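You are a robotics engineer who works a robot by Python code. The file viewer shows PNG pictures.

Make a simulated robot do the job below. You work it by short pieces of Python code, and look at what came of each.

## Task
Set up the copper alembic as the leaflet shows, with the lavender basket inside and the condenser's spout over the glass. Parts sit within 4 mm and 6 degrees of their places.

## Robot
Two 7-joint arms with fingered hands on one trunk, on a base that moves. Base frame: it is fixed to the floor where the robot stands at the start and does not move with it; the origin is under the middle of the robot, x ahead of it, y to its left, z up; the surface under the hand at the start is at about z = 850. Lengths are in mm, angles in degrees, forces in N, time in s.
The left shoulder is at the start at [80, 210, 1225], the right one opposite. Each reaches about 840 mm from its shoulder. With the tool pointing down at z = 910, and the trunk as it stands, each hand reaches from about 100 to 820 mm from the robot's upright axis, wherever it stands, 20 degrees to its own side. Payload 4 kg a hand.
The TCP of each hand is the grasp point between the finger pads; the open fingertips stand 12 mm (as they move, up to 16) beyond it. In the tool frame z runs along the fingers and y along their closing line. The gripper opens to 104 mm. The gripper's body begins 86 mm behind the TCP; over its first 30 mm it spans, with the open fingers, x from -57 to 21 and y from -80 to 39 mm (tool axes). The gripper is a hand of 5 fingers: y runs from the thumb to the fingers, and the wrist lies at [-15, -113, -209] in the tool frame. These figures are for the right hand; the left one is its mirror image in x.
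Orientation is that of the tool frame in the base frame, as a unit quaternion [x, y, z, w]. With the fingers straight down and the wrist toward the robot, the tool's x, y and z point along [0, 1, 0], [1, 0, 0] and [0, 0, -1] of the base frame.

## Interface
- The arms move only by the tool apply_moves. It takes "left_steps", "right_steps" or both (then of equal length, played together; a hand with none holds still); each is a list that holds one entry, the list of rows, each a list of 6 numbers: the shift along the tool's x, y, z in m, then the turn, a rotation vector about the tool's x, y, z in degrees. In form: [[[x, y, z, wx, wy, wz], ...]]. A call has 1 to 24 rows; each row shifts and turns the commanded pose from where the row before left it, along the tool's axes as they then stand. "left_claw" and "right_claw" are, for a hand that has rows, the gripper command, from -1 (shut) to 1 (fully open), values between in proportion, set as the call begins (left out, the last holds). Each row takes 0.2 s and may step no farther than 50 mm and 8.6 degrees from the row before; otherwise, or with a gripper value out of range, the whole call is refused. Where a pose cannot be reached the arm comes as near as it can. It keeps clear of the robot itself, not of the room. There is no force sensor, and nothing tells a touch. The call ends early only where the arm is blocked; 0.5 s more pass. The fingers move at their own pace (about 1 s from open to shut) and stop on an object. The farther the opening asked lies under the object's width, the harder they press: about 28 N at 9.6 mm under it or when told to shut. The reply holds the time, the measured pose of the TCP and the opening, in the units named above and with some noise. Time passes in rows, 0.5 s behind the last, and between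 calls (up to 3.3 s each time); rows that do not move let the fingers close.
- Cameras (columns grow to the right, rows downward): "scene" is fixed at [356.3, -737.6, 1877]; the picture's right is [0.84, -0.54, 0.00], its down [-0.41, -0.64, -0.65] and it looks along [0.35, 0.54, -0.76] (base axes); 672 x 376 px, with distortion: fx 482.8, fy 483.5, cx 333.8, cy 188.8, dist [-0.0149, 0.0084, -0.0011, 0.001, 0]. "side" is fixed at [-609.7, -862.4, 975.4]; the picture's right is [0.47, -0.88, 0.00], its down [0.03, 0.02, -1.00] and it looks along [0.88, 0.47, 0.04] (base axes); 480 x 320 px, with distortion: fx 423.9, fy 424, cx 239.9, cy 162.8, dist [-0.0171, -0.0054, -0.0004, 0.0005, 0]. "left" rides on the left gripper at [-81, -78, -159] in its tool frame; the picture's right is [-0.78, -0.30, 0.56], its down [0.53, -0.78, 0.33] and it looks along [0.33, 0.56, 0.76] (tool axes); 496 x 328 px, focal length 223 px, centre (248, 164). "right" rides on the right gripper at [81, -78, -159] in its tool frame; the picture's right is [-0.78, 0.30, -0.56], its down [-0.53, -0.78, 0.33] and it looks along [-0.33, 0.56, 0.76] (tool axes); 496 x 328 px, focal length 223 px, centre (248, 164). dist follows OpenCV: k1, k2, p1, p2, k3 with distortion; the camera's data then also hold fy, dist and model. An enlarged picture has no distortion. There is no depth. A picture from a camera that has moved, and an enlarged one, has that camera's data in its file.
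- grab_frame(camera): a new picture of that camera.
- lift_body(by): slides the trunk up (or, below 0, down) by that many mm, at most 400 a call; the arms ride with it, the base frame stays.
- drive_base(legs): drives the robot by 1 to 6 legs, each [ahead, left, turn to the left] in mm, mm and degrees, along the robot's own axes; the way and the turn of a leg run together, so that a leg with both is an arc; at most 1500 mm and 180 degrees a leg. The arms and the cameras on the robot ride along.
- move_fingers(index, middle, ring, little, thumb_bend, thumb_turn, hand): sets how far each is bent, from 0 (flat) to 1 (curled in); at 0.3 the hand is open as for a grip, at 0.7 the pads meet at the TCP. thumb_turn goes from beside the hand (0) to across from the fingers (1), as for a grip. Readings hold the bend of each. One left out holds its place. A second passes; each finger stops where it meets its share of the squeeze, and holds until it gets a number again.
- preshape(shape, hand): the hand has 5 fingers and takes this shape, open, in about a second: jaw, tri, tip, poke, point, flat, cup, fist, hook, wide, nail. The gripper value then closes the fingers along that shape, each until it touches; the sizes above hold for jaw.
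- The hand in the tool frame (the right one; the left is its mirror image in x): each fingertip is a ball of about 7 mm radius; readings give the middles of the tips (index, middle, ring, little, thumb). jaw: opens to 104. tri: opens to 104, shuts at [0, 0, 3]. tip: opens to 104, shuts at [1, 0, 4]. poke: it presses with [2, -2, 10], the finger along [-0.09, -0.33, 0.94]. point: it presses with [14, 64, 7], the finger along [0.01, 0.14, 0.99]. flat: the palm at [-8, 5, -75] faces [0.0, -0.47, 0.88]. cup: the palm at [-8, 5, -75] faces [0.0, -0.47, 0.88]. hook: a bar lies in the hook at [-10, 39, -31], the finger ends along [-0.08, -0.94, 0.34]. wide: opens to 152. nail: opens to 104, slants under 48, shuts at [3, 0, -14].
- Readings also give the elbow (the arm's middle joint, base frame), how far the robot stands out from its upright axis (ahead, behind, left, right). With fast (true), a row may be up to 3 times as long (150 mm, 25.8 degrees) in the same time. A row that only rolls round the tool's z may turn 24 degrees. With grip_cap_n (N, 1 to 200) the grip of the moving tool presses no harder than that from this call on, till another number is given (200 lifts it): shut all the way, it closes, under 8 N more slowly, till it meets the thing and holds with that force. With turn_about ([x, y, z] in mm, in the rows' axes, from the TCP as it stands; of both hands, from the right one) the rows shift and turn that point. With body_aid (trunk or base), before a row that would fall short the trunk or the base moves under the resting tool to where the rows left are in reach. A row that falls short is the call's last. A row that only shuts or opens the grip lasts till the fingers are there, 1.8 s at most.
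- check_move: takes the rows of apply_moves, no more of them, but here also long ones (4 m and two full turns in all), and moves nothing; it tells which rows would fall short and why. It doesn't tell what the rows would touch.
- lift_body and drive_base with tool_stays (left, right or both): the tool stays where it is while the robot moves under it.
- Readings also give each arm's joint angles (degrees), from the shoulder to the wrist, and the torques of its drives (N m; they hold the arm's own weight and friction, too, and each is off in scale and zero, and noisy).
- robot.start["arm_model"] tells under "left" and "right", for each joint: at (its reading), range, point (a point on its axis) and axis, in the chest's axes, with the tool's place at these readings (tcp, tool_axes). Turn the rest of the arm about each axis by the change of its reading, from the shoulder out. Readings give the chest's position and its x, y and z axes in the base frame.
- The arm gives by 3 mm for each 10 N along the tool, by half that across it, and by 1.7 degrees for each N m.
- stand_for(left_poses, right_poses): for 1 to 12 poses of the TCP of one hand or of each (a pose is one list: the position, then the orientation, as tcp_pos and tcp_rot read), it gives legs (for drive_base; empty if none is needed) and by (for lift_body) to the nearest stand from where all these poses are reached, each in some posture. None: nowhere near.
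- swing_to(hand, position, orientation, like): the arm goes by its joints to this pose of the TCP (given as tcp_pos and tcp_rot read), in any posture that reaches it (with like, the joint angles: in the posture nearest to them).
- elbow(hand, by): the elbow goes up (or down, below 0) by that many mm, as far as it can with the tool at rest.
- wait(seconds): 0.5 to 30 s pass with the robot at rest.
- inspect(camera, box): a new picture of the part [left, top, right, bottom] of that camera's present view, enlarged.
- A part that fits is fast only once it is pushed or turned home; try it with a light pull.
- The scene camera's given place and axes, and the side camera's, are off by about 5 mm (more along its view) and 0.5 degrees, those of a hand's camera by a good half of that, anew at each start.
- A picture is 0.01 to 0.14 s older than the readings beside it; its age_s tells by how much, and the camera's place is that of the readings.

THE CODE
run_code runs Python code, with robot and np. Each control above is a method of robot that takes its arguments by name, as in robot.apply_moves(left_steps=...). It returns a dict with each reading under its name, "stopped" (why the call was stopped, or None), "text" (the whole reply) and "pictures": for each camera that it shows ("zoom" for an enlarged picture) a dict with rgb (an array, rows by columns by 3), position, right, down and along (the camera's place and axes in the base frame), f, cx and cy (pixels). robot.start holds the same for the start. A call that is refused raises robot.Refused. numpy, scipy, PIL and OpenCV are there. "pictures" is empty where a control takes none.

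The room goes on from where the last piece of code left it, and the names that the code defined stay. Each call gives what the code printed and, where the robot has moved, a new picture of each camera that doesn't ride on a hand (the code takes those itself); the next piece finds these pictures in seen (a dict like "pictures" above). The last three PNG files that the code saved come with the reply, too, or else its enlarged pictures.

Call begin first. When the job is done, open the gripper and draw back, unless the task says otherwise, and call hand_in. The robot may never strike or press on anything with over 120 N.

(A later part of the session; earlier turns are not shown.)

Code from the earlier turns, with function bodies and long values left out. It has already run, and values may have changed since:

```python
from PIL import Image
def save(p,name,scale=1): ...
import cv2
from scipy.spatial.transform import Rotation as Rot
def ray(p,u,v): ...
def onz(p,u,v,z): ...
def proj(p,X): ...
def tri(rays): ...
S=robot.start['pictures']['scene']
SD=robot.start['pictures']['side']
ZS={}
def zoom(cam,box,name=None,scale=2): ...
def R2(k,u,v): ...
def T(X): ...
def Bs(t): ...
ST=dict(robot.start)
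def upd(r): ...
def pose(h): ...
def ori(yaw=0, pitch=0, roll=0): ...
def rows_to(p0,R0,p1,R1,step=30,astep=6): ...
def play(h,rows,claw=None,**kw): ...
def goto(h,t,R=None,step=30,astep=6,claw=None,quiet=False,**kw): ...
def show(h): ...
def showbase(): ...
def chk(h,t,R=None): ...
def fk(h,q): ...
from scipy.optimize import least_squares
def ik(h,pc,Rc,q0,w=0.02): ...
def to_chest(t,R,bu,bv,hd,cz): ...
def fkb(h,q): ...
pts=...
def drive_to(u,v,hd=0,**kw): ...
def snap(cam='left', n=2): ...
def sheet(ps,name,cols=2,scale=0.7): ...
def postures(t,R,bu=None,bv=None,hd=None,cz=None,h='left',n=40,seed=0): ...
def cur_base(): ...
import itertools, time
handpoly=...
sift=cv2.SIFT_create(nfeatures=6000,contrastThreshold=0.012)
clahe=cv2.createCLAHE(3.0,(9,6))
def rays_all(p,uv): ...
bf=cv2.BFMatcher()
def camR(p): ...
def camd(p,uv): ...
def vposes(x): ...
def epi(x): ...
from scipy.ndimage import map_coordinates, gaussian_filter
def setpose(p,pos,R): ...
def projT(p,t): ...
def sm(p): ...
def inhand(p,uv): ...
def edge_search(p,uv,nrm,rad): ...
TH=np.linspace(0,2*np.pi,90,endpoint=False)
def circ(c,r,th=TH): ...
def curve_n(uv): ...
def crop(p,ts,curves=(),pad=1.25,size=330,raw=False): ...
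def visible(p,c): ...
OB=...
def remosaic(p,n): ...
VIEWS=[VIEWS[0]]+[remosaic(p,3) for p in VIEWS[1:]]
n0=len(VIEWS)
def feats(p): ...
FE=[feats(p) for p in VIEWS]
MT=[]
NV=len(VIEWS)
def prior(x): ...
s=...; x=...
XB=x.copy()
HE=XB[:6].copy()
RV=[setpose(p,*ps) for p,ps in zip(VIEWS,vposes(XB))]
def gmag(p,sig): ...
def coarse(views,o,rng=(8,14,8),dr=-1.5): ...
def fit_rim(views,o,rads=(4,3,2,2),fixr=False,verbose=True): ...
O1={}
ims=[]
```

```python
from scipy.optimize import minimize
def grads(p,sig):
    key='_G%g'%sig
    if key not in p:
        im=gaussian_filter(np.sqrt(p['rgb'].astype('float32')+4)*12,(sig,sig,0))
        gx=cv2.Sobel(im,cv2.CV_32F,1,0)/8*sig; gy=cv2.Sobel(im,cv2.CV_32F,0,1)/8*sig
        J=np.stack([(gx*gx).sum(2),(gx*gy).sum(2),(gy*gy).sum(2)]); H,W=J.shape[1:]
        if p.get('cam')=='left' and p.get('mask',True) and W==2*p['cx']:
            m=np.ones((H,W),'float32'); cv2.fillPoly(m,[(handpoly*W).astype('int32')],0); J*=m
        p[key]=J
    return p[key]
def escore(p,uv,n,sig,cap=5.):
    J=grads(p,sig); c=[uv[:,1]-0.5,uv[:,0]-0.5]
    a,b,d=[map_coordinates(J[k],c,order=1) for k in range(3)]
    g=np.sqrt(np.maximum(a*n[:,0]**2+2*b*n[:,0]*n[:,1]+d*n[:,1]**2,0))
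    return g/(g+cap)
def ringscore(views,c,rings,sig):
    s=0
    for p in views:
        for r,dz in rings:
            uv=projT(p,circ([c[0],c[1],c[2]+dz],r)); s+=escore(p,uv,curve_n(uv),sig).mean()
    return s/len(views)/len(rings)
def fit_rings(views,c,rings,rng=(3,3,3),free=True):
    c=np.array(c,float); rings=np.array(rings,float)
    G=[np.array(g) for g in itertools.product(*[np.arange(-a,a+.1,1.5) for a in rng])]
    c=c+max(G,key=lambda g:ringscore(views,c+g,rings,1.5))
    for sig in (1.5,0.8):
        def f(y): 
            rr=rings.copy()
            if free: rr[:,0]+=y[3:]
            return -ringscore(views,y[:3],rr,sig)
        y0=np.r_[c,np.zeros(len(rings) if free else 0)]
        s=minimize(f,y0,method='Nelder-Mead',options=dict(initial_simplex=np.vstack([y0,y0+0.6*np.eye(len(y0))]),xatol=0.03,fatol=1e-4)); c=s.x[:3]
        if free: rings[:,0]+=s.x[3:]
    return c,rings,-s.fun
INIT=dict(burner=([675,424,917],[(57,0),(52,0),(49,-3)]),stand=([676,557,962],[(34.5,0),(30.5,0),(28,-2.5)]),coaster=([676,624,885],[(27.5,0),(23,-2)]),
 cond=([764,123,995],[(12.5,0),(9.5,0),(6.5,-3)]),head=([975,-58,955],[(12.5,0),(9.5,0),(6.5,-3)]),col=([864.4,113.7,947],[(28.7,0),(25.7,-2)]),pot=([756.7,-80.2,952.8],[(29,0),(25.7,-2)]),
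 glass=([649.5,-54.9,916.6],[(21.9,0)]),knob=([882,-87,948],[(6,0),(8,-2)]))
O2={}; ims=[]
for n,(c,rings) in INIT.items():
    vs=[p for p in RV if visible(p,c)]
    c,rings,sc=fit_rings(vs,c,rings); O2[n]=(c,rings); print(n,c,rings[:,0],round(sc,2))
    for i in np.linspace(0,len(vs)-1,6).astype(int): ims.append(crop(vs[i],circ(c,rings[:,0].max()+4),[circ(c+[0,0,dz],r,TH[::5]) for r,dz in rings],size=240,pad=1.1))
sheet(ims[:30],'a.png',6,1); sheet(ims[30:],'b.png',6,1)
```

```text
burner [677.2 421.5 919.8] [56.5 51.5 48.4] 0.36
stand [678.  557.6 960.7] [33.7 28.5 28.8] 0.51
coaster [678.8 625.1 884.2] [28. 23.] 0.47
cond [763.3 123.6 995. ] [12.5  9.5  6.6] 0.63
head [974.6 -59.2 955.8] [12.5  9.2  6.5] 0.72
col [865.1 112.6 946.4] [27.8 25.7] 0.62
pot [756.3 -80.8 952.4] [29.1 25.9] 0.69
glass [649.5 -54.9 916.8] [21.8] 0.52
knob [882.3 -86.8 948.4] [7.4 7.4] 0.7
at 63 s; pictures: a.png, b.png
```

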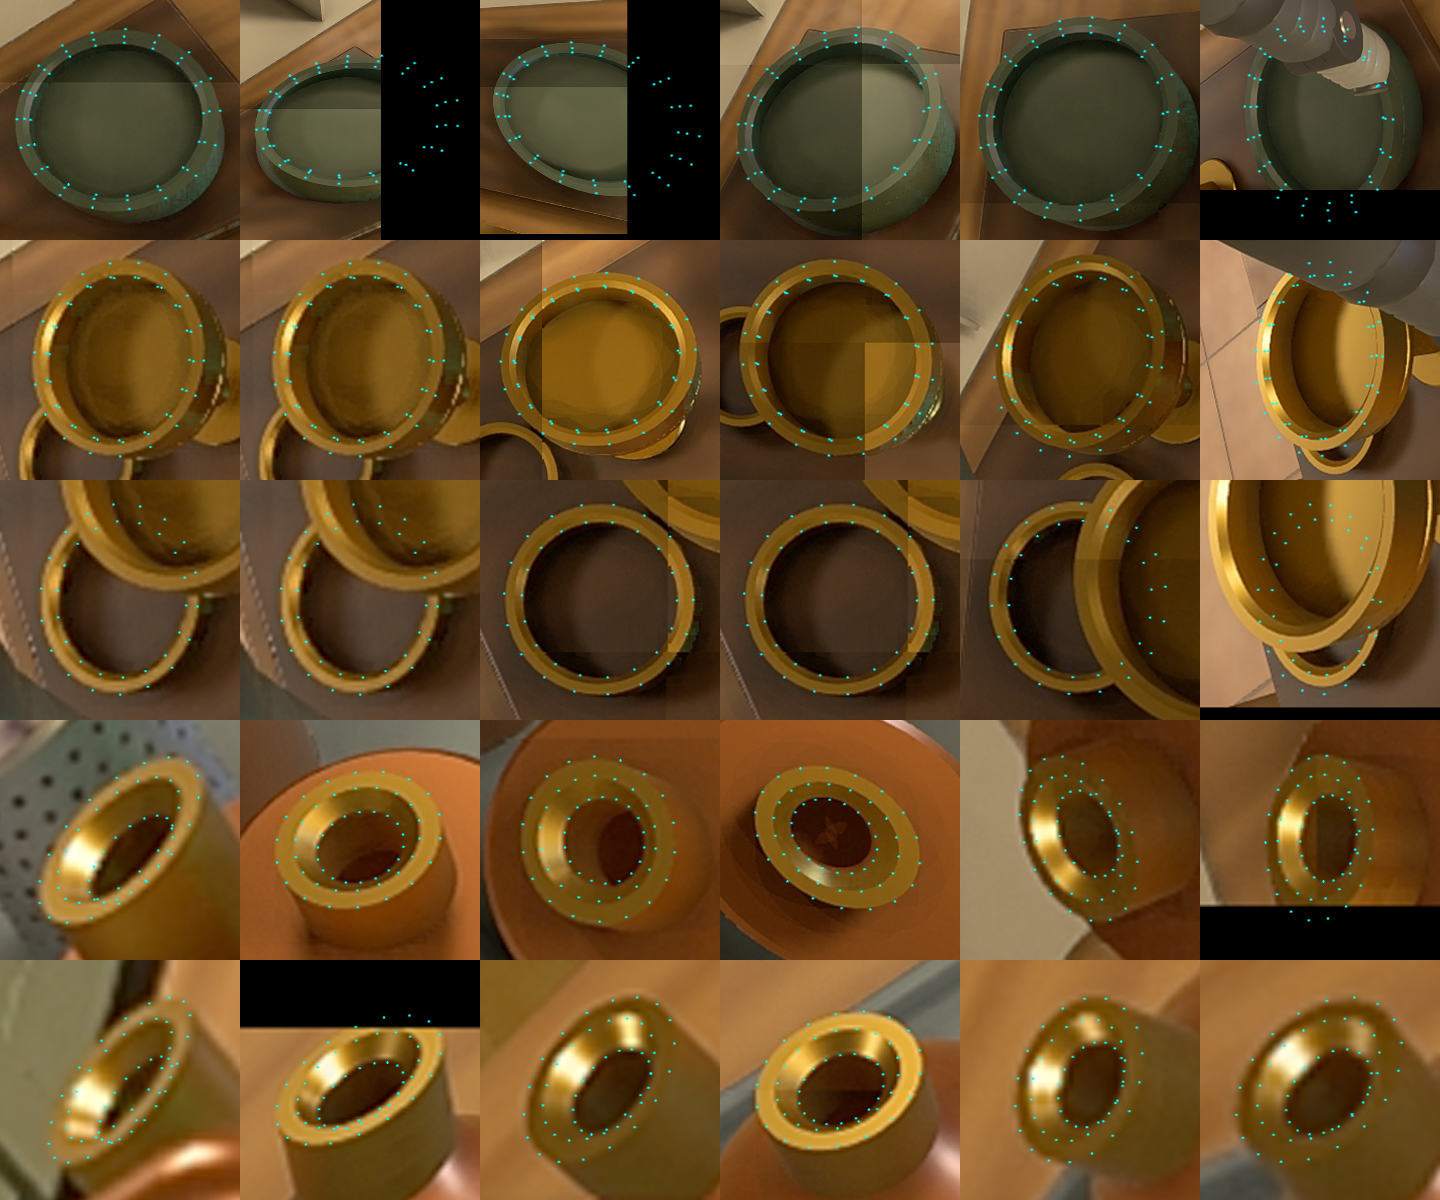

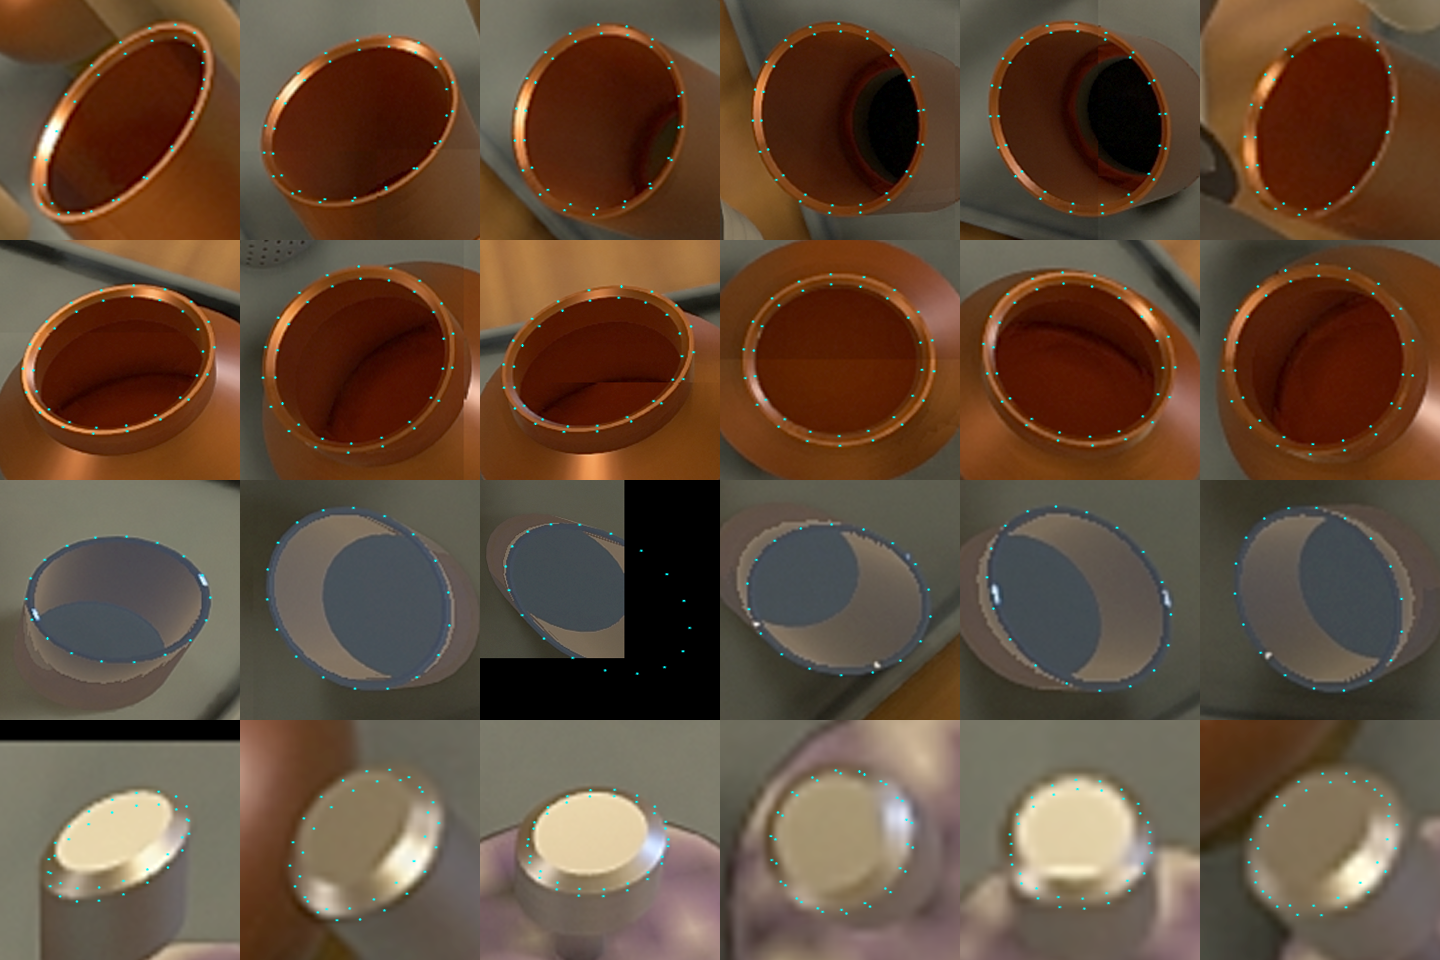

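```python
def corr(p,x):
    R=camR(p); return setpose(p,np.array(p['position'])+x[:3],R*Rot.from_rotvec(np.radians(x[3:])))
names=['burner','stand','cond','col','pot','glass','knob','head']
CX={}
for ci,cam in enumerate(['scene','side']):
    def f(x):
        res=[]
        for n in names:
            k,u,v=pts[n][ci]; res+=list((projT(corr(ZS[k],x),O2[n][0])[0]-[u/2,v/2])/1.2)
        if cam=='side':
            res+=list((projT(corr(ZS['d_base'],x),O2['coaster'][0])[0]-[271/2,389/2])/2)
        return np.r_[res,x[:3]/6,x[3:]/0.5]
    s=least_squares(f,np.zeros(6)); CX[cam]=s.x; print(cam,np.round(s.x,2)); print((s.fun[:-6]*1.2).reshape(-1,2).T)
def Zc(cam,box): 
    p=corr(robot.inspect(camera=cam,box=[int(b) for b in box])['pictures']['zoom'],CX[cam]); p['cam']=cam; return p
ZC={k:dict(corr(p,CX['scene' if k[0]=='s' else 'side']),cam='fixed') for k,p in ZS.items()}
for n,(a,b) in pts.items():
    X,e=tri([ray(ZC[a[0]],a[1]/2,a[2]/2),ray(ZC[b[0]],b[1]/2,b[2]/2)]); print(n,T(X),np.array(e),O2[n][0] if n in O2 else '')
```

```text
Traceback (most recent call last):
  File "code28", line 14, in <module>
    s=least_squares(f,np.zeros(6)); CX[cam]=s.x; print(cam,np.round(s.x,2)); print((s.fun[:-6]*1.2).reshape(-1,2).T)
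  File "code28", line 10, in f
    k,u,v=pts[n][ci]; res+=list((projT(corr(ZS[k],x),O2[n][0])[0]-[u/2,v/2])/1.2)
          ~~~^^^
IndexError: only integers, slices (`:`), ellipsis (`...`), numpy.newaxis (`None`) and integer or boolean arrays are valid indices
at 63 s; pictures: none, as the robot has not moved
```

```python
PK=dict(
 burner=(('s_base',485,449),('d_base',558,308)),
 stand=(('s_base',441,123),('d_base',365,178)),
 standfoot=(('s_base',455,279),('d_base',363,411)),
 cond=(('s_t1',177,102),('d_t1',191,26)),
 col=(('s_t1',536,194),('d_t1',467,187)),
 pot=(('s_t2',500,337),('d_t1',667,179)),
 glass=(('s_t2',134,370),('d_t1',300,321)),
 knob=(('s_t2',921,296),('d_t2',589,213)),
 head=(('s_t2',1188,150),('d_t2',724,184)),
 collar1=(('s_t1',654,355),('d_t2',234,175)),
)
for ci,cam in enumerate(['scene','side']):
    def f(x):
        res=[]
        for n in names:
            k,u,v=PK[n][ci]; res+=list((projT(corr(ZS[k],x),O2[n][0])[0]-[u/2,v/2])/1.2)
        if cam=='side':
            res+=list((projT(corr(ZS['d_base'],x),O2['coaster'][0])[0]-[271/2,389/2])/2)
        return np.r_[res,x[:3]/6,x[3:]/0.5]
    s=least_squares(f,np.zeros(6)); CX[cam]=s.x; print(cam,np.round(s.x,2)); print((s.fun[:-6]*1.2).reshape(-1,2).T)
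def Zc(cam,box): 
    p=corr(robot.inspect(camera=cam,box=[int(b) for b in box])['pictures']['zoom'],CX[cam]); p['cam']=cam; return p
ZC={k:dict(corr(p,CX['scene' if k[0]=='s' else 'side']),cam='fixed') for k,p in ZS.items()}
for n,(a,b) in PK.items():
    X,e=tri([ray(ZC[a[0]],a[1]/2,a[2]/2),ray(ZC[b[0]],b[1]/2,b[2]/2)]); print(n,T(X),np.array(e),O2[n][0] if n in O2 else '')
for n in ('burner','stand'):
    print(n,fit_rings([ZC['s_base']],O2[n][0],INIT[n][1],rng=(2,2,0)))
```

```text
scene [ 0.4 -2.9 -4.5  0.4  0.4  1. ]
[[ 0.5 -0.8  0.2  0.6 -0.  -0.4 -1.   0.8]
 [-0.9 -0.2  2.8 -0.7 -0.6 -0.7 -1.3  1.3]]
side [-0.3 -0.3 -0.8  0.1  0.1 -0.1]
[[ 0.6 -1.4  0.7  1.6  0.7 -0.8 -1.5  0.   0.2]
 [-1.1  1.1 -0.2 -0.2  0.1  0.2  0.3 -0.2 -0. ]]
burner [676.7 421.5 919.1] [0. 0.] [677.2 421.5 919.8]
stand [678.6 556.4 961.4] [0. 0.] [678.  557.6 960.7]
standfoot [678.6 557.7 879.3] [0.5 0.5] 
cond [763.7 125.2 995. ] [0.3 0.3] [763.3 123.6 995. ]
col [864.5 112.8 946.2] [0.4 0.4] [865.1 112.6 946.4]
pot [756.  -81.  952.4] [0.3 0.3] [756.3 -80.8 952.4]
glass [649.6 -55.5 916.9] [0.1 0.1] [649.5 -54.9 916.8]
knob [882.6 -87.8 948.5] [0.1 0.1] [882.3 -86.8 948.4]
head [974.6 -58.6 955.7] [0.4 0.4] [974.6 -59.2 955.8]
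collar1 [879.8  47.3 957.7] [0.6 0.6] 
burner (array([676.9, 422.7, 919.8]), array([[57.1,  0. ],
       [51.9,  0. ],
       [49. , -3. ]]), np.float64(0.515724798394933))
stand (array([678.6, 557.8, 962.3]), array([[33.9,  0. ],
       [30.7,  0. ],
       [28.6, -2.5]]), np.float64(0.6589112137203211))
at 63 s; pictures: none, as the robot has not moved
```

```python
def sidez(p,u,v,c,r=0):
    # height where the pixel's ray meets the near side (r) of a vertical cylinder at c, and the lateral offset from the axis
    o,d=ray(p,u,v); o=T(o); d=T(d); h=np.linalg.norm(d[:2]); dd=d[:2]/h; t=(np.array(c[:2])-o[:2])@dd
    lat=np.cross(np.r_[np.array(c[:2])-o[:2],0],np.r_[dd,0])[2]/np.linalg.norm(np.array(c[:2])-o[:2])*t
    return round(o[2]+d[2]/h*(t-r),1), round(-lat,1)
def SZ(k,u,v,n,r=0): return sidez(ZC[k],u/2,v/2,O2[n][0],r)
print('burner bottom',SZ('d_base',558,453,'burner',57),'seam',SZ('d_base',558,361,'burner',57),'top',SZ('d_base',558,313,'burner',57))
print('stand seam',SZ('d_base',365,222,'stand',34),'top',SZ('d_base',365,178,'stand',34))
print('coaster bottom',SZ('d_base',271,419,'coaster',28),'top',SZ('d_base',271,392,'coaster',28))
print('cond bottom',SZ('d_t1',191,496,'cond',28),'body top',SZ('d_t1',191,87,'cond',26),'bands',SZ('d_t1',191,131,'cond',29),SZ('d_t1',191,336,'cond',29),'w',SZ('d_t1',98,250,'cond'),SZ('d_t1',285,250,'cond'))
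print('col bottom',SZ('d_t1',467,484,'col',25),'shoulder',SZ('d_t1',467,438,'col',29),'w',SZ('d_t1',376,250,'col'),SZ('d_t1',387,460,'col'))
print('pot',SZ('d_t1',670,344,'pot',48),SZ('d_t1',670,250,'pot',29),'w',SZ('d_t1',487,450,'pot'),SZ('d_t1',853,450,'pot'),SZ('d_t1',558,210,'pot'),SZ('d_t1',777,210,'pot'))
print('glass w',SZ('d_t1',215,450,'glass'),SZ('d_t1',385,450,'glass'))
print('basket bottom',SZ('d_t2',590,546,'knob',25),'top',SZ('d_t2',590,376,'knob',25),SZ('d_t2',590,356,'knob',0),'knob',SZ('d_t2',590,278,'knob',6),'w',SZ('d_t2',499,450,'knob'),SZ('d_t2',682,450,'knob'),SZ('d_t2',560,240,'knob'),SZ('d_t2',617,240,'knob'))
print('head bottom',SZ('d_t2',724,528,'head',25),'shoulder',SZ('d_t2',724,481,'head',29),'neck',SZ('d_t2',724,242,'head',12.5),[SZ('d_t2',u,v,'head') for u,v in [(813,500),(830,475),(852,447),(865,400),(860,365),(846,335),(815,298),(781,265),(768,243)]])
print('neck top',sidez(ZC['d_t2'],290/2,47/2,[897,44]),sidez(ZC['d_t2'],560/2,92/2,[995,20]))
ims=[crop(RV[i],[[880,47,1000],[1015,20,990],[880,47,860],[1015,20,860]],size=700,pad=1.3) for i in (10,11)]+[crop(RV[i],[[763,123,1000],[750,50,860],[763,123,860]],size=700,pad=1.5) for i in (6,13)]
sheet(ims,'a.png',2,1)
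```

```text
burner bottom (np.float64(874.4), np.float64(-0.1)) seam (np.float64(903.9), np.float64(-0.3)) top (np.float64(919.3), np.float64(-0.4))
stand seam (np.float64(946.4), np.float64(1.1)) top (np.float64(961.6), np.float64(1.0))
coaster bottom (np.float64(874.8), np.float64(-0.1)) top (np.float64(884.4), np.float64(-0.2))
cond bottom (np.float64(858.1), np.float64(-0.4)) body top (np.float64(976.7), np.float64(-0.4)) bands (np.float64(963.9), np.float64(-0.4)) (np.float64(904.4), np.float64(-0.4)) w (np.float64(928.4), np.float64(-28.0)) (np.float64(928.6), np.float64(27.4))
col bottom (np.float64(857.3), np.float64(-1.2)) shoulder (np.float64(871.4), np.float64(-1.2)) w (np.float64(926.9), np.float64(-28.9)) (np.float64(862.6), np.float64(-25.6))
pot (np.float64(911.3), np.float64(0.2)) (np.float64(934.6), np.float64(0.3)) w (np.float64(880.8), np.float64(-47.8)) (np.float64(881.8), np.float64(47.6)) (np.float64(944.2), np.float64(-29.0)) (np.float64(944.4), np.float64(28.3))
glass w (np.float64(884.1), np.float64(-21.3)) (np.float64(884.3), np.float64(22.0))
basket bottom (np.float64(858.3), np.float64(0.5)) top (np.float64(904.5), np.float64(0.8)) (np.float64(908.8), np.float64(0.8)) knob (np.float64(930.7), np.float64(1.0)) w (np.float64(882.5), np.float64(-24.2)) (np.float64(883.2), np.float64(25.6)) (np.float64(941.0), np.float64(-7.2)) (np.float64(941.1), np.float64(8.4))
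head bottom (np.float64(856.9), np.float64(-0.8)) shoulder (np.float64(870.7), np.float64(-0.7)) neck (np.float64(938.9), np.float64(-0.2)) [(np.float64(863.6), np.float64(24.6)), (np.float64(871.0), np.float64(29.5)), (np.float64(879.2), np.float64(35.8)), (np.float64(892.9), np.float64(39.6)), (np.float64(903.1), np.float64(38.3)), (np.float64(911.8), np.float64(34.4)), (np.float64(922.5), np.float64(25.7)), (np.float64(932.0), np.float64(16.1)), (np.float64(938.4), np.float64(12.4))]
neck top (np.float64(996.2), np.float64(1.8)) (np.float64(983.0), np.float64(-1.3))
at 63 s; pictures: a.png
```

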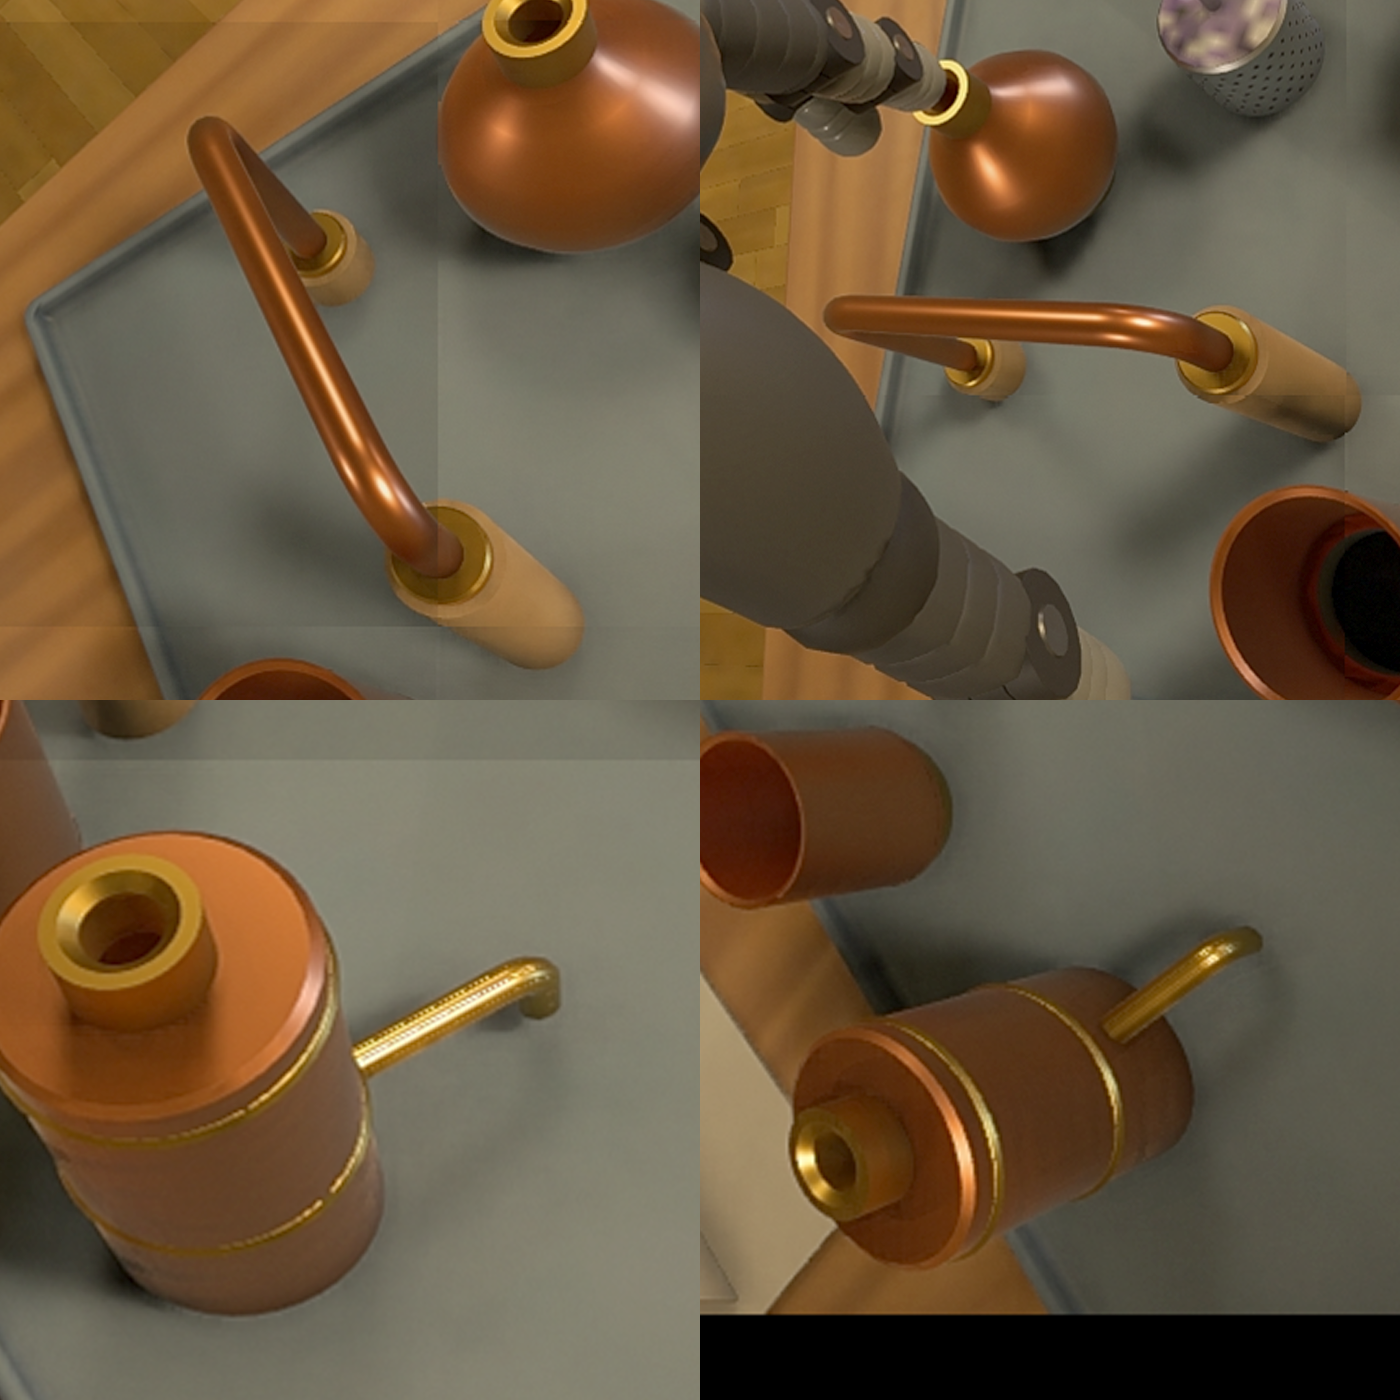

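```python
def hc(p):  # hand picture with the mount error taken out
    R=camR(p); q=setpose(p,np.array(p['position'])+R.apply(HE[:3]),R*Rot.from_rotvec(np.radians(HE[3:]))); q['cam']='left'; q['tcp']=pose('left'); return q
def hsnap(n=2): return hc(snap(n=n))
def hzoom(ts,pad=1.3):
    full=hc(robot.grab_frame(camera='left')['pictures']['left']); uv=projT(full,ts); c=(uv.max(0)+uv.min(0))/2; w,h=(uv.max(0)-uv.min(0))*pad/2
    h=max(h,w*328/496,28); w=h*496/328
    b=[max(0,c[0]-w),max(0,c[1]-h),min(496,c[0]+w),min(328,c[1]+h)]
    p=hc(robot.inspect(camera='left',box=[int(round(v)) for v in b])['pictures']['zoom']); p['mask']=False; return p
FULL={'scene':corr(S,CX['scene']),'side':corr(SD,CX['side'])}
def fzoom(cam,c,half=None):
    W,H=(672,376) if cam=='scene' else (480,320); uv=projT(FULL[cam],c)[0]
    h=H/12 if half is None else half; w=h*W/H
    x0=int(np.clip(round(uv[0]-w),0,W-2*w)); y0=int(np.clip(round(uv[1]-h),0,H-2*h))
    return Zc(cam,[x0,y0,min(W,x0+round(2*w)),min(H,y0+round(2*h))])
def tips(h='left'):
    p,R=pose(h); return np.array([T(p+R.apply(t)) for t in ST[h+'_fingertips']])
def draw(p,curves,scale=2,color=(0,255,255)):
    im=cv2.resize(p['rgb'],None,fx=scale,fy=scale,interpolation=cv2.INTER_CUBIC); im=(255*(im/255.)**0.8).astype('uint8')
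    for cv_ in curves:
        for a in projT(p,cv_)*scale-0.5:
            if abs(a).max()<1e4: cv2.circle(im,(int(a[0]*16),int(a[1]*16)),14,color,-1,cv2.LINE_AA,4)
    return im
def claw(h,v,n=1,**kw): 
    r=upd(robot.apply_moves(**{h+'_steps':[[[0,0,0,0,0,0]]*n],h+'_claw':v},**kw)); print('gap',ST[h+'_finger_gap'],'tips',np.array(ST[h+'_fingertips'])[[0,1,4]].tolist()); return r
G=O2['glass'][0]
chk('left',[G[0],G[1],905],ori(-70))
goto('left',[G[0],G[1],1060],ori(-70)); claw('left',0.37)
goto('left',[G[0],G[1],945],ori(-70))
p=hsnap(); Image.fromarray(draw(p,[circ(G,21.8),tips()],1)).save('a.png')
q=fzoom('side',G+[0,0,30],40); s_=fzoom('scene',G+[0,0,20],45)
sheet([draw(q,[circ(G,21.8),tips()],1.5),draw(s_,[circ(G,21.8),tips()],1.2)],'b.png',2,1)
```

```text
every row is in reach
left fingertips at the last pose, as now bent (base frame): [[558.0, -372.0, 903.0], [575.0, -375.0, 902.0], [596.0, -309.0, 961.0], [608.0, -310.0, 968.0], [575.0, -255.0, 904.0]]
left T [ 649.5  -54.  1060.3] yaw/tiltV/tiltU [-69.9   0.1  -0. ] gap 102.0 q [ 44.5  53.1 -90.6 101.7  63.5 -60.9 -16.7] elbow [ 465.5  308.8 1223.1]
gap 70.9 tips [[-8.4, 42.4, 4.1], [8.7, 43.4, 3.2], [0.2, -42.7, 3.6]]
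left T [649.3 -56.2 944.7] yaw/tiltV/tiltU [-70.3   0.1  -0.1] gap 71.0 q [  46.    43.3 -100.    86.9   60.2  -47.1  -28.8] elbow [ 439.8  289.8 1189.6]
at 69 s; pictures: scene, side, a.png, b.png
```

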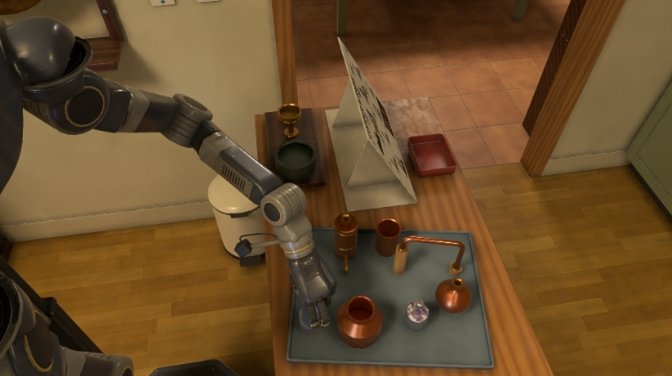

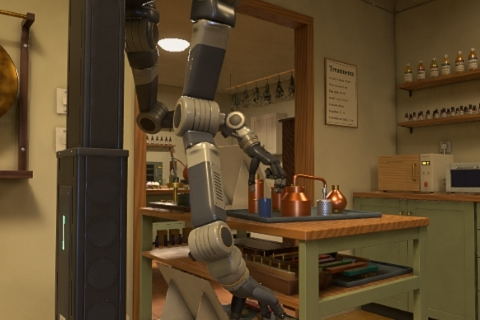

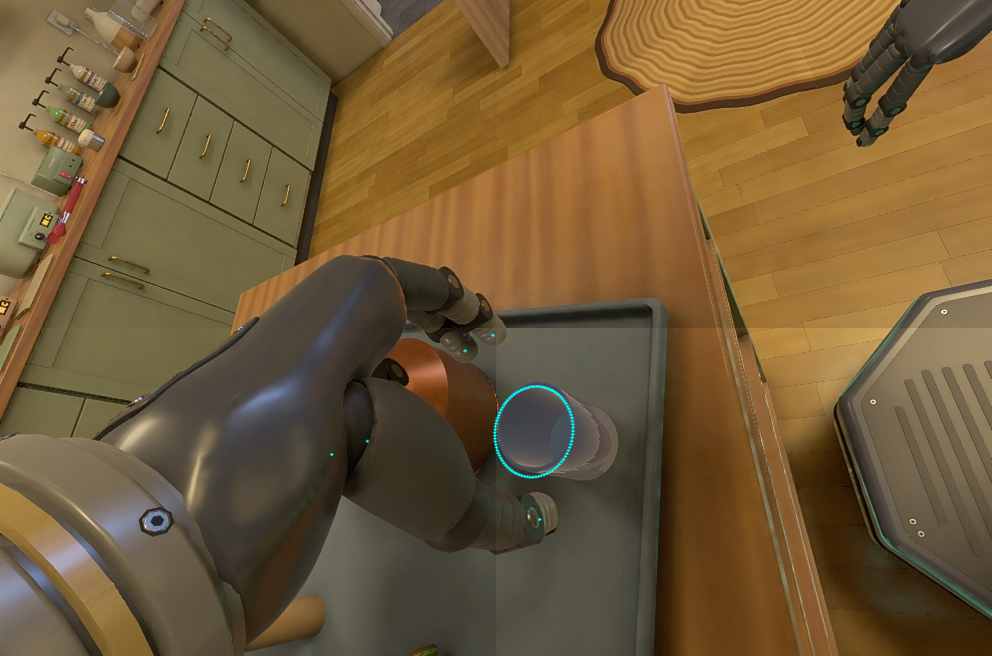

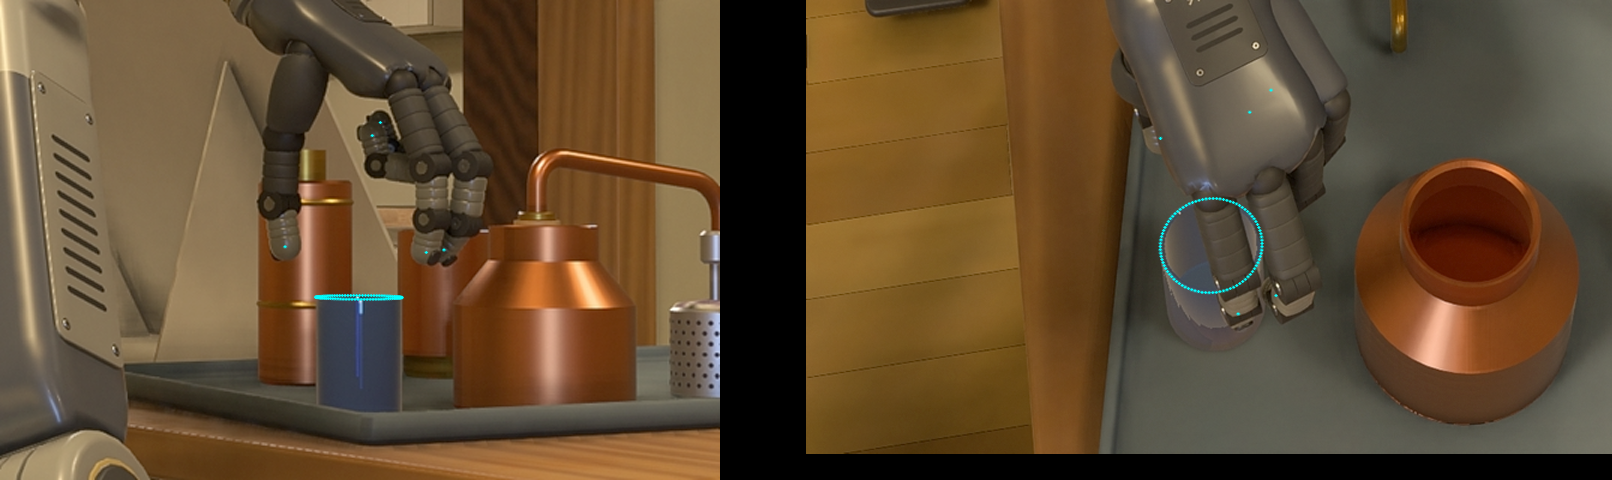

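```python
EST={}
def reset_est(h='left'): p,R=pose(h); EST[h]=[p,R,1]
def est(h='left'):
    if h not in EST: reset_est(h)
    return EST[h][0],EST[h][1]
def mv(t,R=None,step=30,astep=6,claw=None,learn=True,h='left',tail=0,**kw):
    p0,R0=est(h); R1=R0 if R is None else R; p1=Bs(t)
    rows=rows_to(p0,R0,p1,R1,step,astep)+[[0,0,0,0,0,0]]*tail
    r=play(h,rows,claw,**kw); pm,Rm=pose(h)
    dp=pm-p1; dr=(Rm*R1.inv()).as_rotvec()
    print('mv',np.array(t),'meas-cmd',T(dp),'rot',np.round(T(np.degrees(dr)),2).tolist(),'gap',ST[h+'_finger_gap'],'q',np.array(ST[h+'_joint angles']).round(0))
    if r.get('stopped') or np.linalg.norm(dp)>8: reset_est(h); print('  !! off, estimate reset'); return r
    n=EST[h][2]+1; K=max(1/n,0.25) if learn else 0
    EST[h]=[p1+K*dp,Rot.from_rotvec(K*dr)*R1,n if learn else n-1]
    return r
def here(h='left'): return T(est(h)[0])
reset_est()
mv([G[0],G[1],925],ori(-70),step=15); mv([G[0],G[1],905],ori(-70),step=10)
claw('left',-1,grip_cap_n=10); claw('left',-1,n=2); show('left')
p=hsnap(); Image.fromarray(draw(p,[circ(G,21.8),tips()],1)).save('a.png')
q=fzoom('side',G+[0,0,0],30); s_=fzoom('scene',G+[0,0,0],35)
sheet([draw(q,[circ(G,21.8),tips()],1.5),draw(s_,[circ(G,21.8),tips()],1.2)],'b.png',2,1)
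```

```text
mv [649.5 -54.9 925. ] meas-cmd [ 0.5 -0.8  1.4] rot [0.02, -0.36, -0.37] gap 71.0 q [  46.   42. -101.   84.   60.  -45.  -31.]
mv [649.5 -54.9 905. ] meas-cmd [ 1.4 -0.3 -0.6] rot [-0.26, 0.02, -0.03] gap 71.0 q [  46.   40. -101.   80.   61.  -42.  -35.]
gap 35.4 tips [[-8.9, 23.4, 3.6], [7.7, 23.2, 3.9], [0.5, -28.9, 3.0]]
gap 35.4 tips [[-8.8, 22.6, 4.6], [8.7, 21.8, 3.1], [0.1, -27.9, 3.1]]
left T [650.7 -55.3 904.4] yaw/tiltV/tiltU [-70.   -0.3  -0.1] gap 35.4 q [  45.7   39.8 -101.3   80.    61.4  -42.   -34.7] elbow [ 433.4  280.5 1177.3]
at 74 s; pictures: scene, side, a.png, b.png
```

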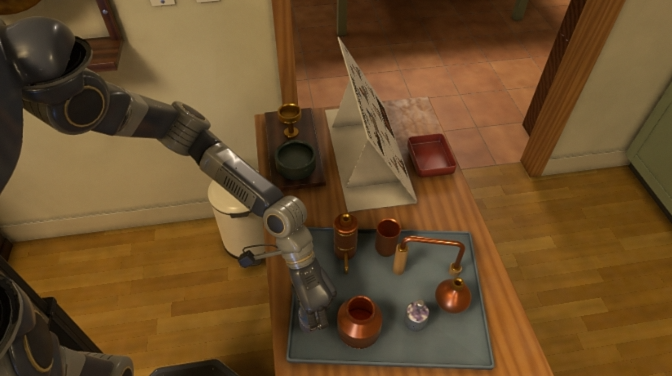

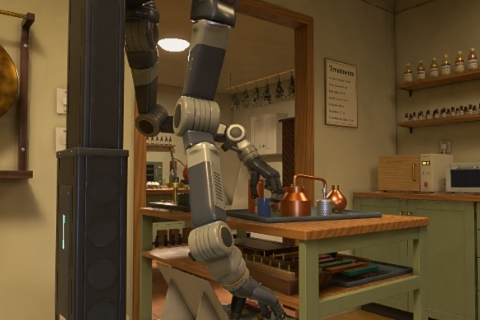

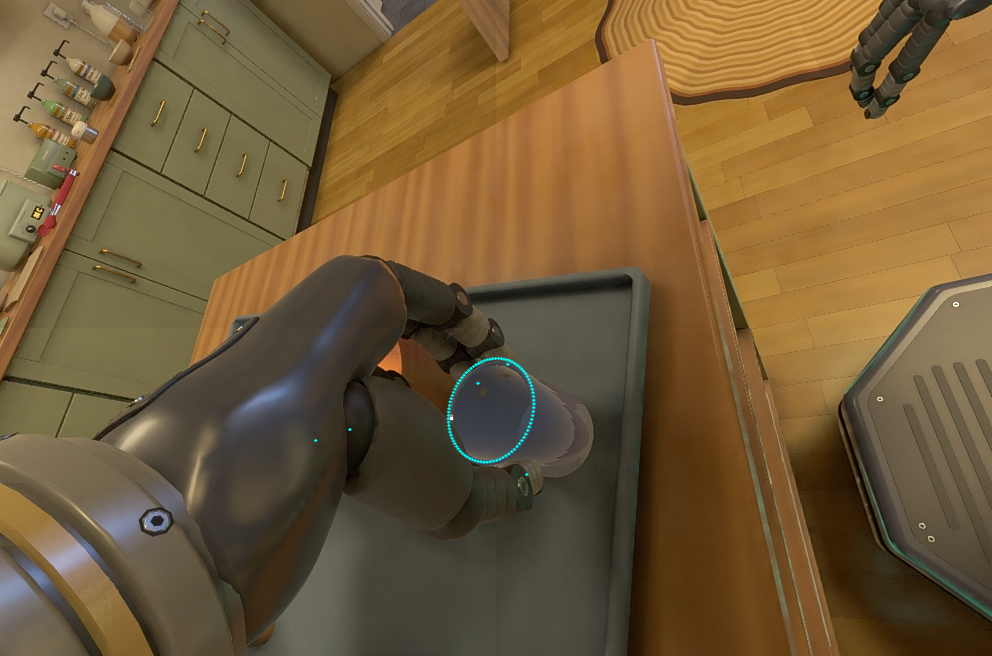

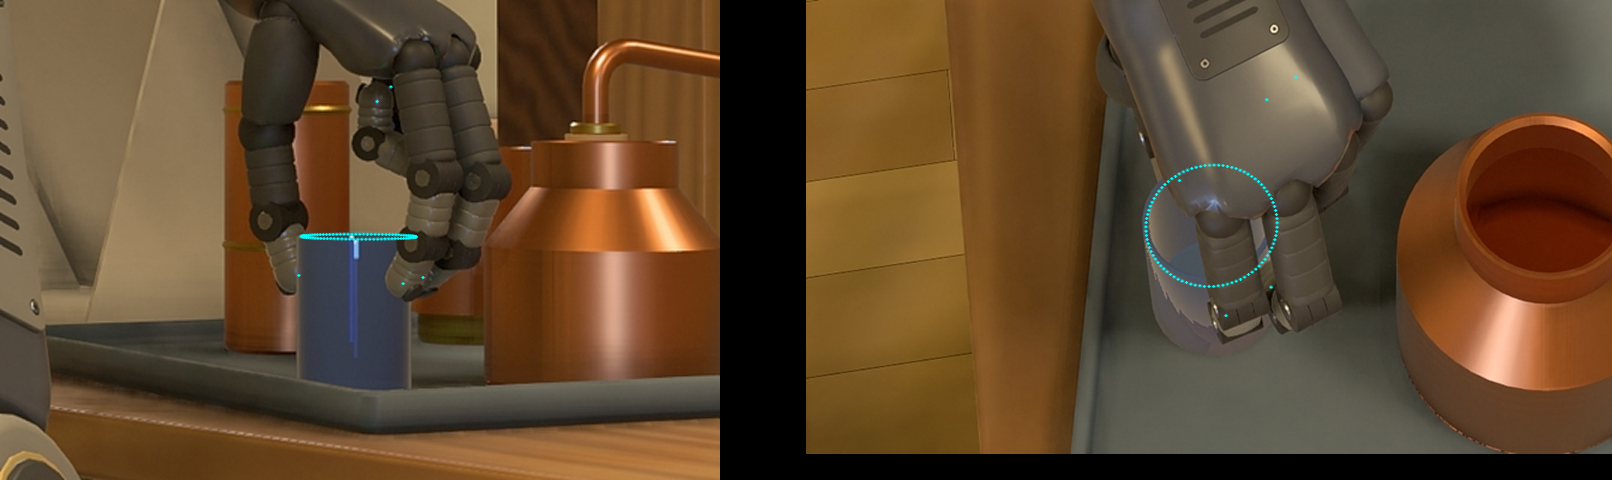

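```python
MOD=dict(
 glass=dict(seg=[((21.7,2),(21.7,59))],circ=[(21.7,59.8,'top'),(21.5,0.3,'low')]),
 pot=dict(seg=[((47.8,2),(47.8,54)),((47.8,54.3),(28.7,77.6)),((28.8,78),(28.8,95))],circ=[(28.9,95.4,'top'),(25.8,93.4,'top'),(47.8,54.3,'mid'),(28.8,77.6,'mid'),(47.6,0.6,'low')]),
 col=dict(seg=[((28.3,14.5),(28.3,89)),((25,1.5),(25,13.5))],circ=[(28.3,89.4,'top'),(25.7,87.4,'top'),(28.3,14.2,'low'),(24.5,0.3,'low')]),
 basket=dict(seg=[((24.9,2),(24.9,47)),((7.9,75),(7.9,89.5)),((3,53),(3,73))],circ=[(24.9,47.3,'top'),(6,91.4,'top'),(24.4,0.5,'low')]),
 head=dict(seg=[((25,1.5),(25,13.5)),((29.5,14),(35.8,22.2)),((35.8,22.2),(39.6,35.9)),((39.6,35.9),(38.3,46.1)),((38.3,46.1),(34.4,54.8)),((34.4,54.8),(25.7,65.5)),((25.7,65.5),(16.1,75)),((12.5,82),(12.5,98.5))],circ=[(12.5,98.8,'top'),(9.4,98.8,'top'),(6.5,95.8,'top'),(12.5,81.9,'mid'),(24.5,0.3,'low')]),
 cond=dict(seg=[((27.7,2),(27.7,118)),((12.5,120),(12.5,137.7))],circ=[(12.5,138,'top'),(9.4,138,'top'),(6.5,135,'top'),(26,119.7,'top'),(27.3,0.6,'low')]),
)
def axis_of(y): a=np.array([np.tan(np.radians(y[3])),np.tan(np.radians(y[4])),1.]); return a/np.linalg.norm(a)
def outline(name,y,p,dens=2.0):
    # y: bottom centre (table axes), lean toward U and V in degrees -> points and their tangents
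    a=axis_of(y); c=np.array(y[:3]); o=T(p['position'])-c; oh=o@a; e1=o-oh*a; D=np.linalg.norm(e1); e1/=D; e2=np.cross(a,e1)
    P=[];Tn=[]
    for (r0,h0),(r1,h1) in MOD[name]['seg']:
        k=(r1-r0)/(h1-h0); cs=(r0+k*(oh-h0))/D
        if abs(cs)>=0.98: continue
        n=max(2,int(np.hypot(r1-r0,h1-h0)/dens)); s=(np.arange(n)+0.5)/n
        for sg in (1,-1):
            d=cs*e1+sg*np.sqrt(1-cs*cs)*e2
            P.append(c+np.outer(r0+(r1-r0)*s,d)+np.outer(h0+(h1-h0)*s,a)); Tn.append(np.tile((r1-r0)*d+(h1-h0)*a,(n,1)))
    for r,h,kind in MOD[name]['circ']:
        lim=np.arccos(min(r/D,0.99))
        full=(kind=='top' and oh-h>0.12*D)
        if kind=='top' and not full and r<max(rr for rr,hh,kk in MOD[name]['circ'] if abs(hh-h)<4): continue
        lo,hi=(-np.pi,np.pi) if full else (-lim,lim)
        n=max(4,int((hi-lo if full else 2.6)*r/dens)); th=lo+(hi-lo)*(np.arange(n)+0.5)/n
        P.append(c+h*a+r*(np.outer(np.cos(th),e1)+np.outer(np.sin(th),e2))); Tn.append(np.outer(-np.sin(th),e1)+np.outer(np.cos(th),e2))
    return np.vstack(P),np.vstack(Tn)
def oscore(name,y,views,sig,zmin=None):
    s=0
    for p in views:
        P,Tn=outline(name,y,p); uv=projT(p,P); t=projT(p,P+0.1*Tn/np.linalg.norm(Tn,axis=1,keepdims=True))-uv; t/=np.linalg.norm(t,axis=1,keepdims=True)+1e-9
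        e=escore(p,uv,np.c_[t[:,1],-t[:,0]],sig)
        if zmin is not None: e=e*(P[:,2]>zmin)
        s+=e.mean()
    return s/len(views)
def fit_obj(name,y0,views,sigs=(4,2,1),free=(0,1,2,3,4),zmin=None,st=1.5):
    y=np.array(y0,float); free=list(free); Hh=max(h for r,h,k in MOD[name]['circ'])/2
    def mk(z,y):
        d=np.zeros(5); d[free]=z; d[:2]-=Hh*np.radians(d[3:]); return y+d
    for sig in sigs:
        s=minimize(lambda z:-oscore(name,mk(z,y),views,sig,zmin),np.zeros(len(free)),method='Nelder-Mead',options=dict(initial_simplex=np.vstack([np.zeros(len(free)),min(st,sig*0.5)*np.eye(len(free))]),xatol=0.03,fatol=1e-4)); y=mk(s.x,y)
    return y,round(-s.fun,3)
def to_tool(y,ps=None):
    p,R=pose('left') if ps is None else ps; return R.inv().apply(Bs(y[:3])-p),R.inv().apply(Bs(axis_of(y)))
def from_tool(ih,ps=None):
    p,R=pose('left') if ps is None else ps; a=T(R.apply(ih[1])); return np.r_[T(p+R.apply(ih[0])),np.degrees(np.arctan(a[:2]/a[2]))]
def look(name,ih,extra=(),fit=True,out='a.png',zmin=None,cams=('side','scene'),dz=0):
    y0=from_tool(ih); Hh=max(h for r,h,k in MOD[name]['circ']); c=y0[:3]+[0,0,Hh/2+dz]
    half=max(Hh*0.75,50)
    ph=hzoom(np.vstack([circ(y0[:3]+[0,0,h],r+3) for r,h,k in MOD[name]['circ']]),1.2)
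    fs=[fzoom(cam,c,max(half*(424 if cam=='side' else 483)/np.linalg.norm(Bs(c)-FULL[cam]['position']),26.7 if cam=='side' else 31.4)) for cam in cams]
    yh=yf=y0
    if fit:
        yh,sh=fit_obj(name,y0,[ph],zmin=zmin); yf,sf=fit_obj(name,y0,fs,zmin=zmin)
        print('pred ',y0); print('hand ',yh,sh); print('fixed',yf,sf)
    ims=[draw(ph,[outline(name,yh,ph,4)[0],*extra],1.6)]+[draw(p,[outline(name,yf,p,4)[0],*extra],1.65 if p['cam']=='side' else 1.2) for p in fs]
    sheet(ims,out,2,1); global LAST; LAST=dict(hand=ph,fixed=fs)
    return yh,yf
IH=to_tool([G[0],G[1],857,0,0],est()); print(IH)
mv(here()+[0,0,16],step=8); mv(here()+[0,0,50],step=15)
yh,yf=look('glass',IH)
```

```text
(array([-0.4, -0.3, 47.8]), array([-0.,  0., -1.]))
mv [650.  -55.  920.8] meas-cmd [ 0.9  0.  -0.7] rot [-0.28, -0.03, -0.02] gap 34.4 q [  46.   41. -101.   83.   61.  -44.  -32.]
mv [650.2 -55.  970.6] meas-cmd [-0.6  1.1 -0. ] rot [-0.16, -0.13, 0.1] gap 34.4 q [ 47.  45. -99.  91.  60. -50. -26.]
pred  [649.2 -54.1 922.8  -0.1   0.2]
hand  [648.4 -52.  923.6  -1.1  -0.6] 0.449
fixed [648.9 -50.4 923.7  -0.4  -1.8] 0.5
at 76 s; pictures: scene, side, a.png
```

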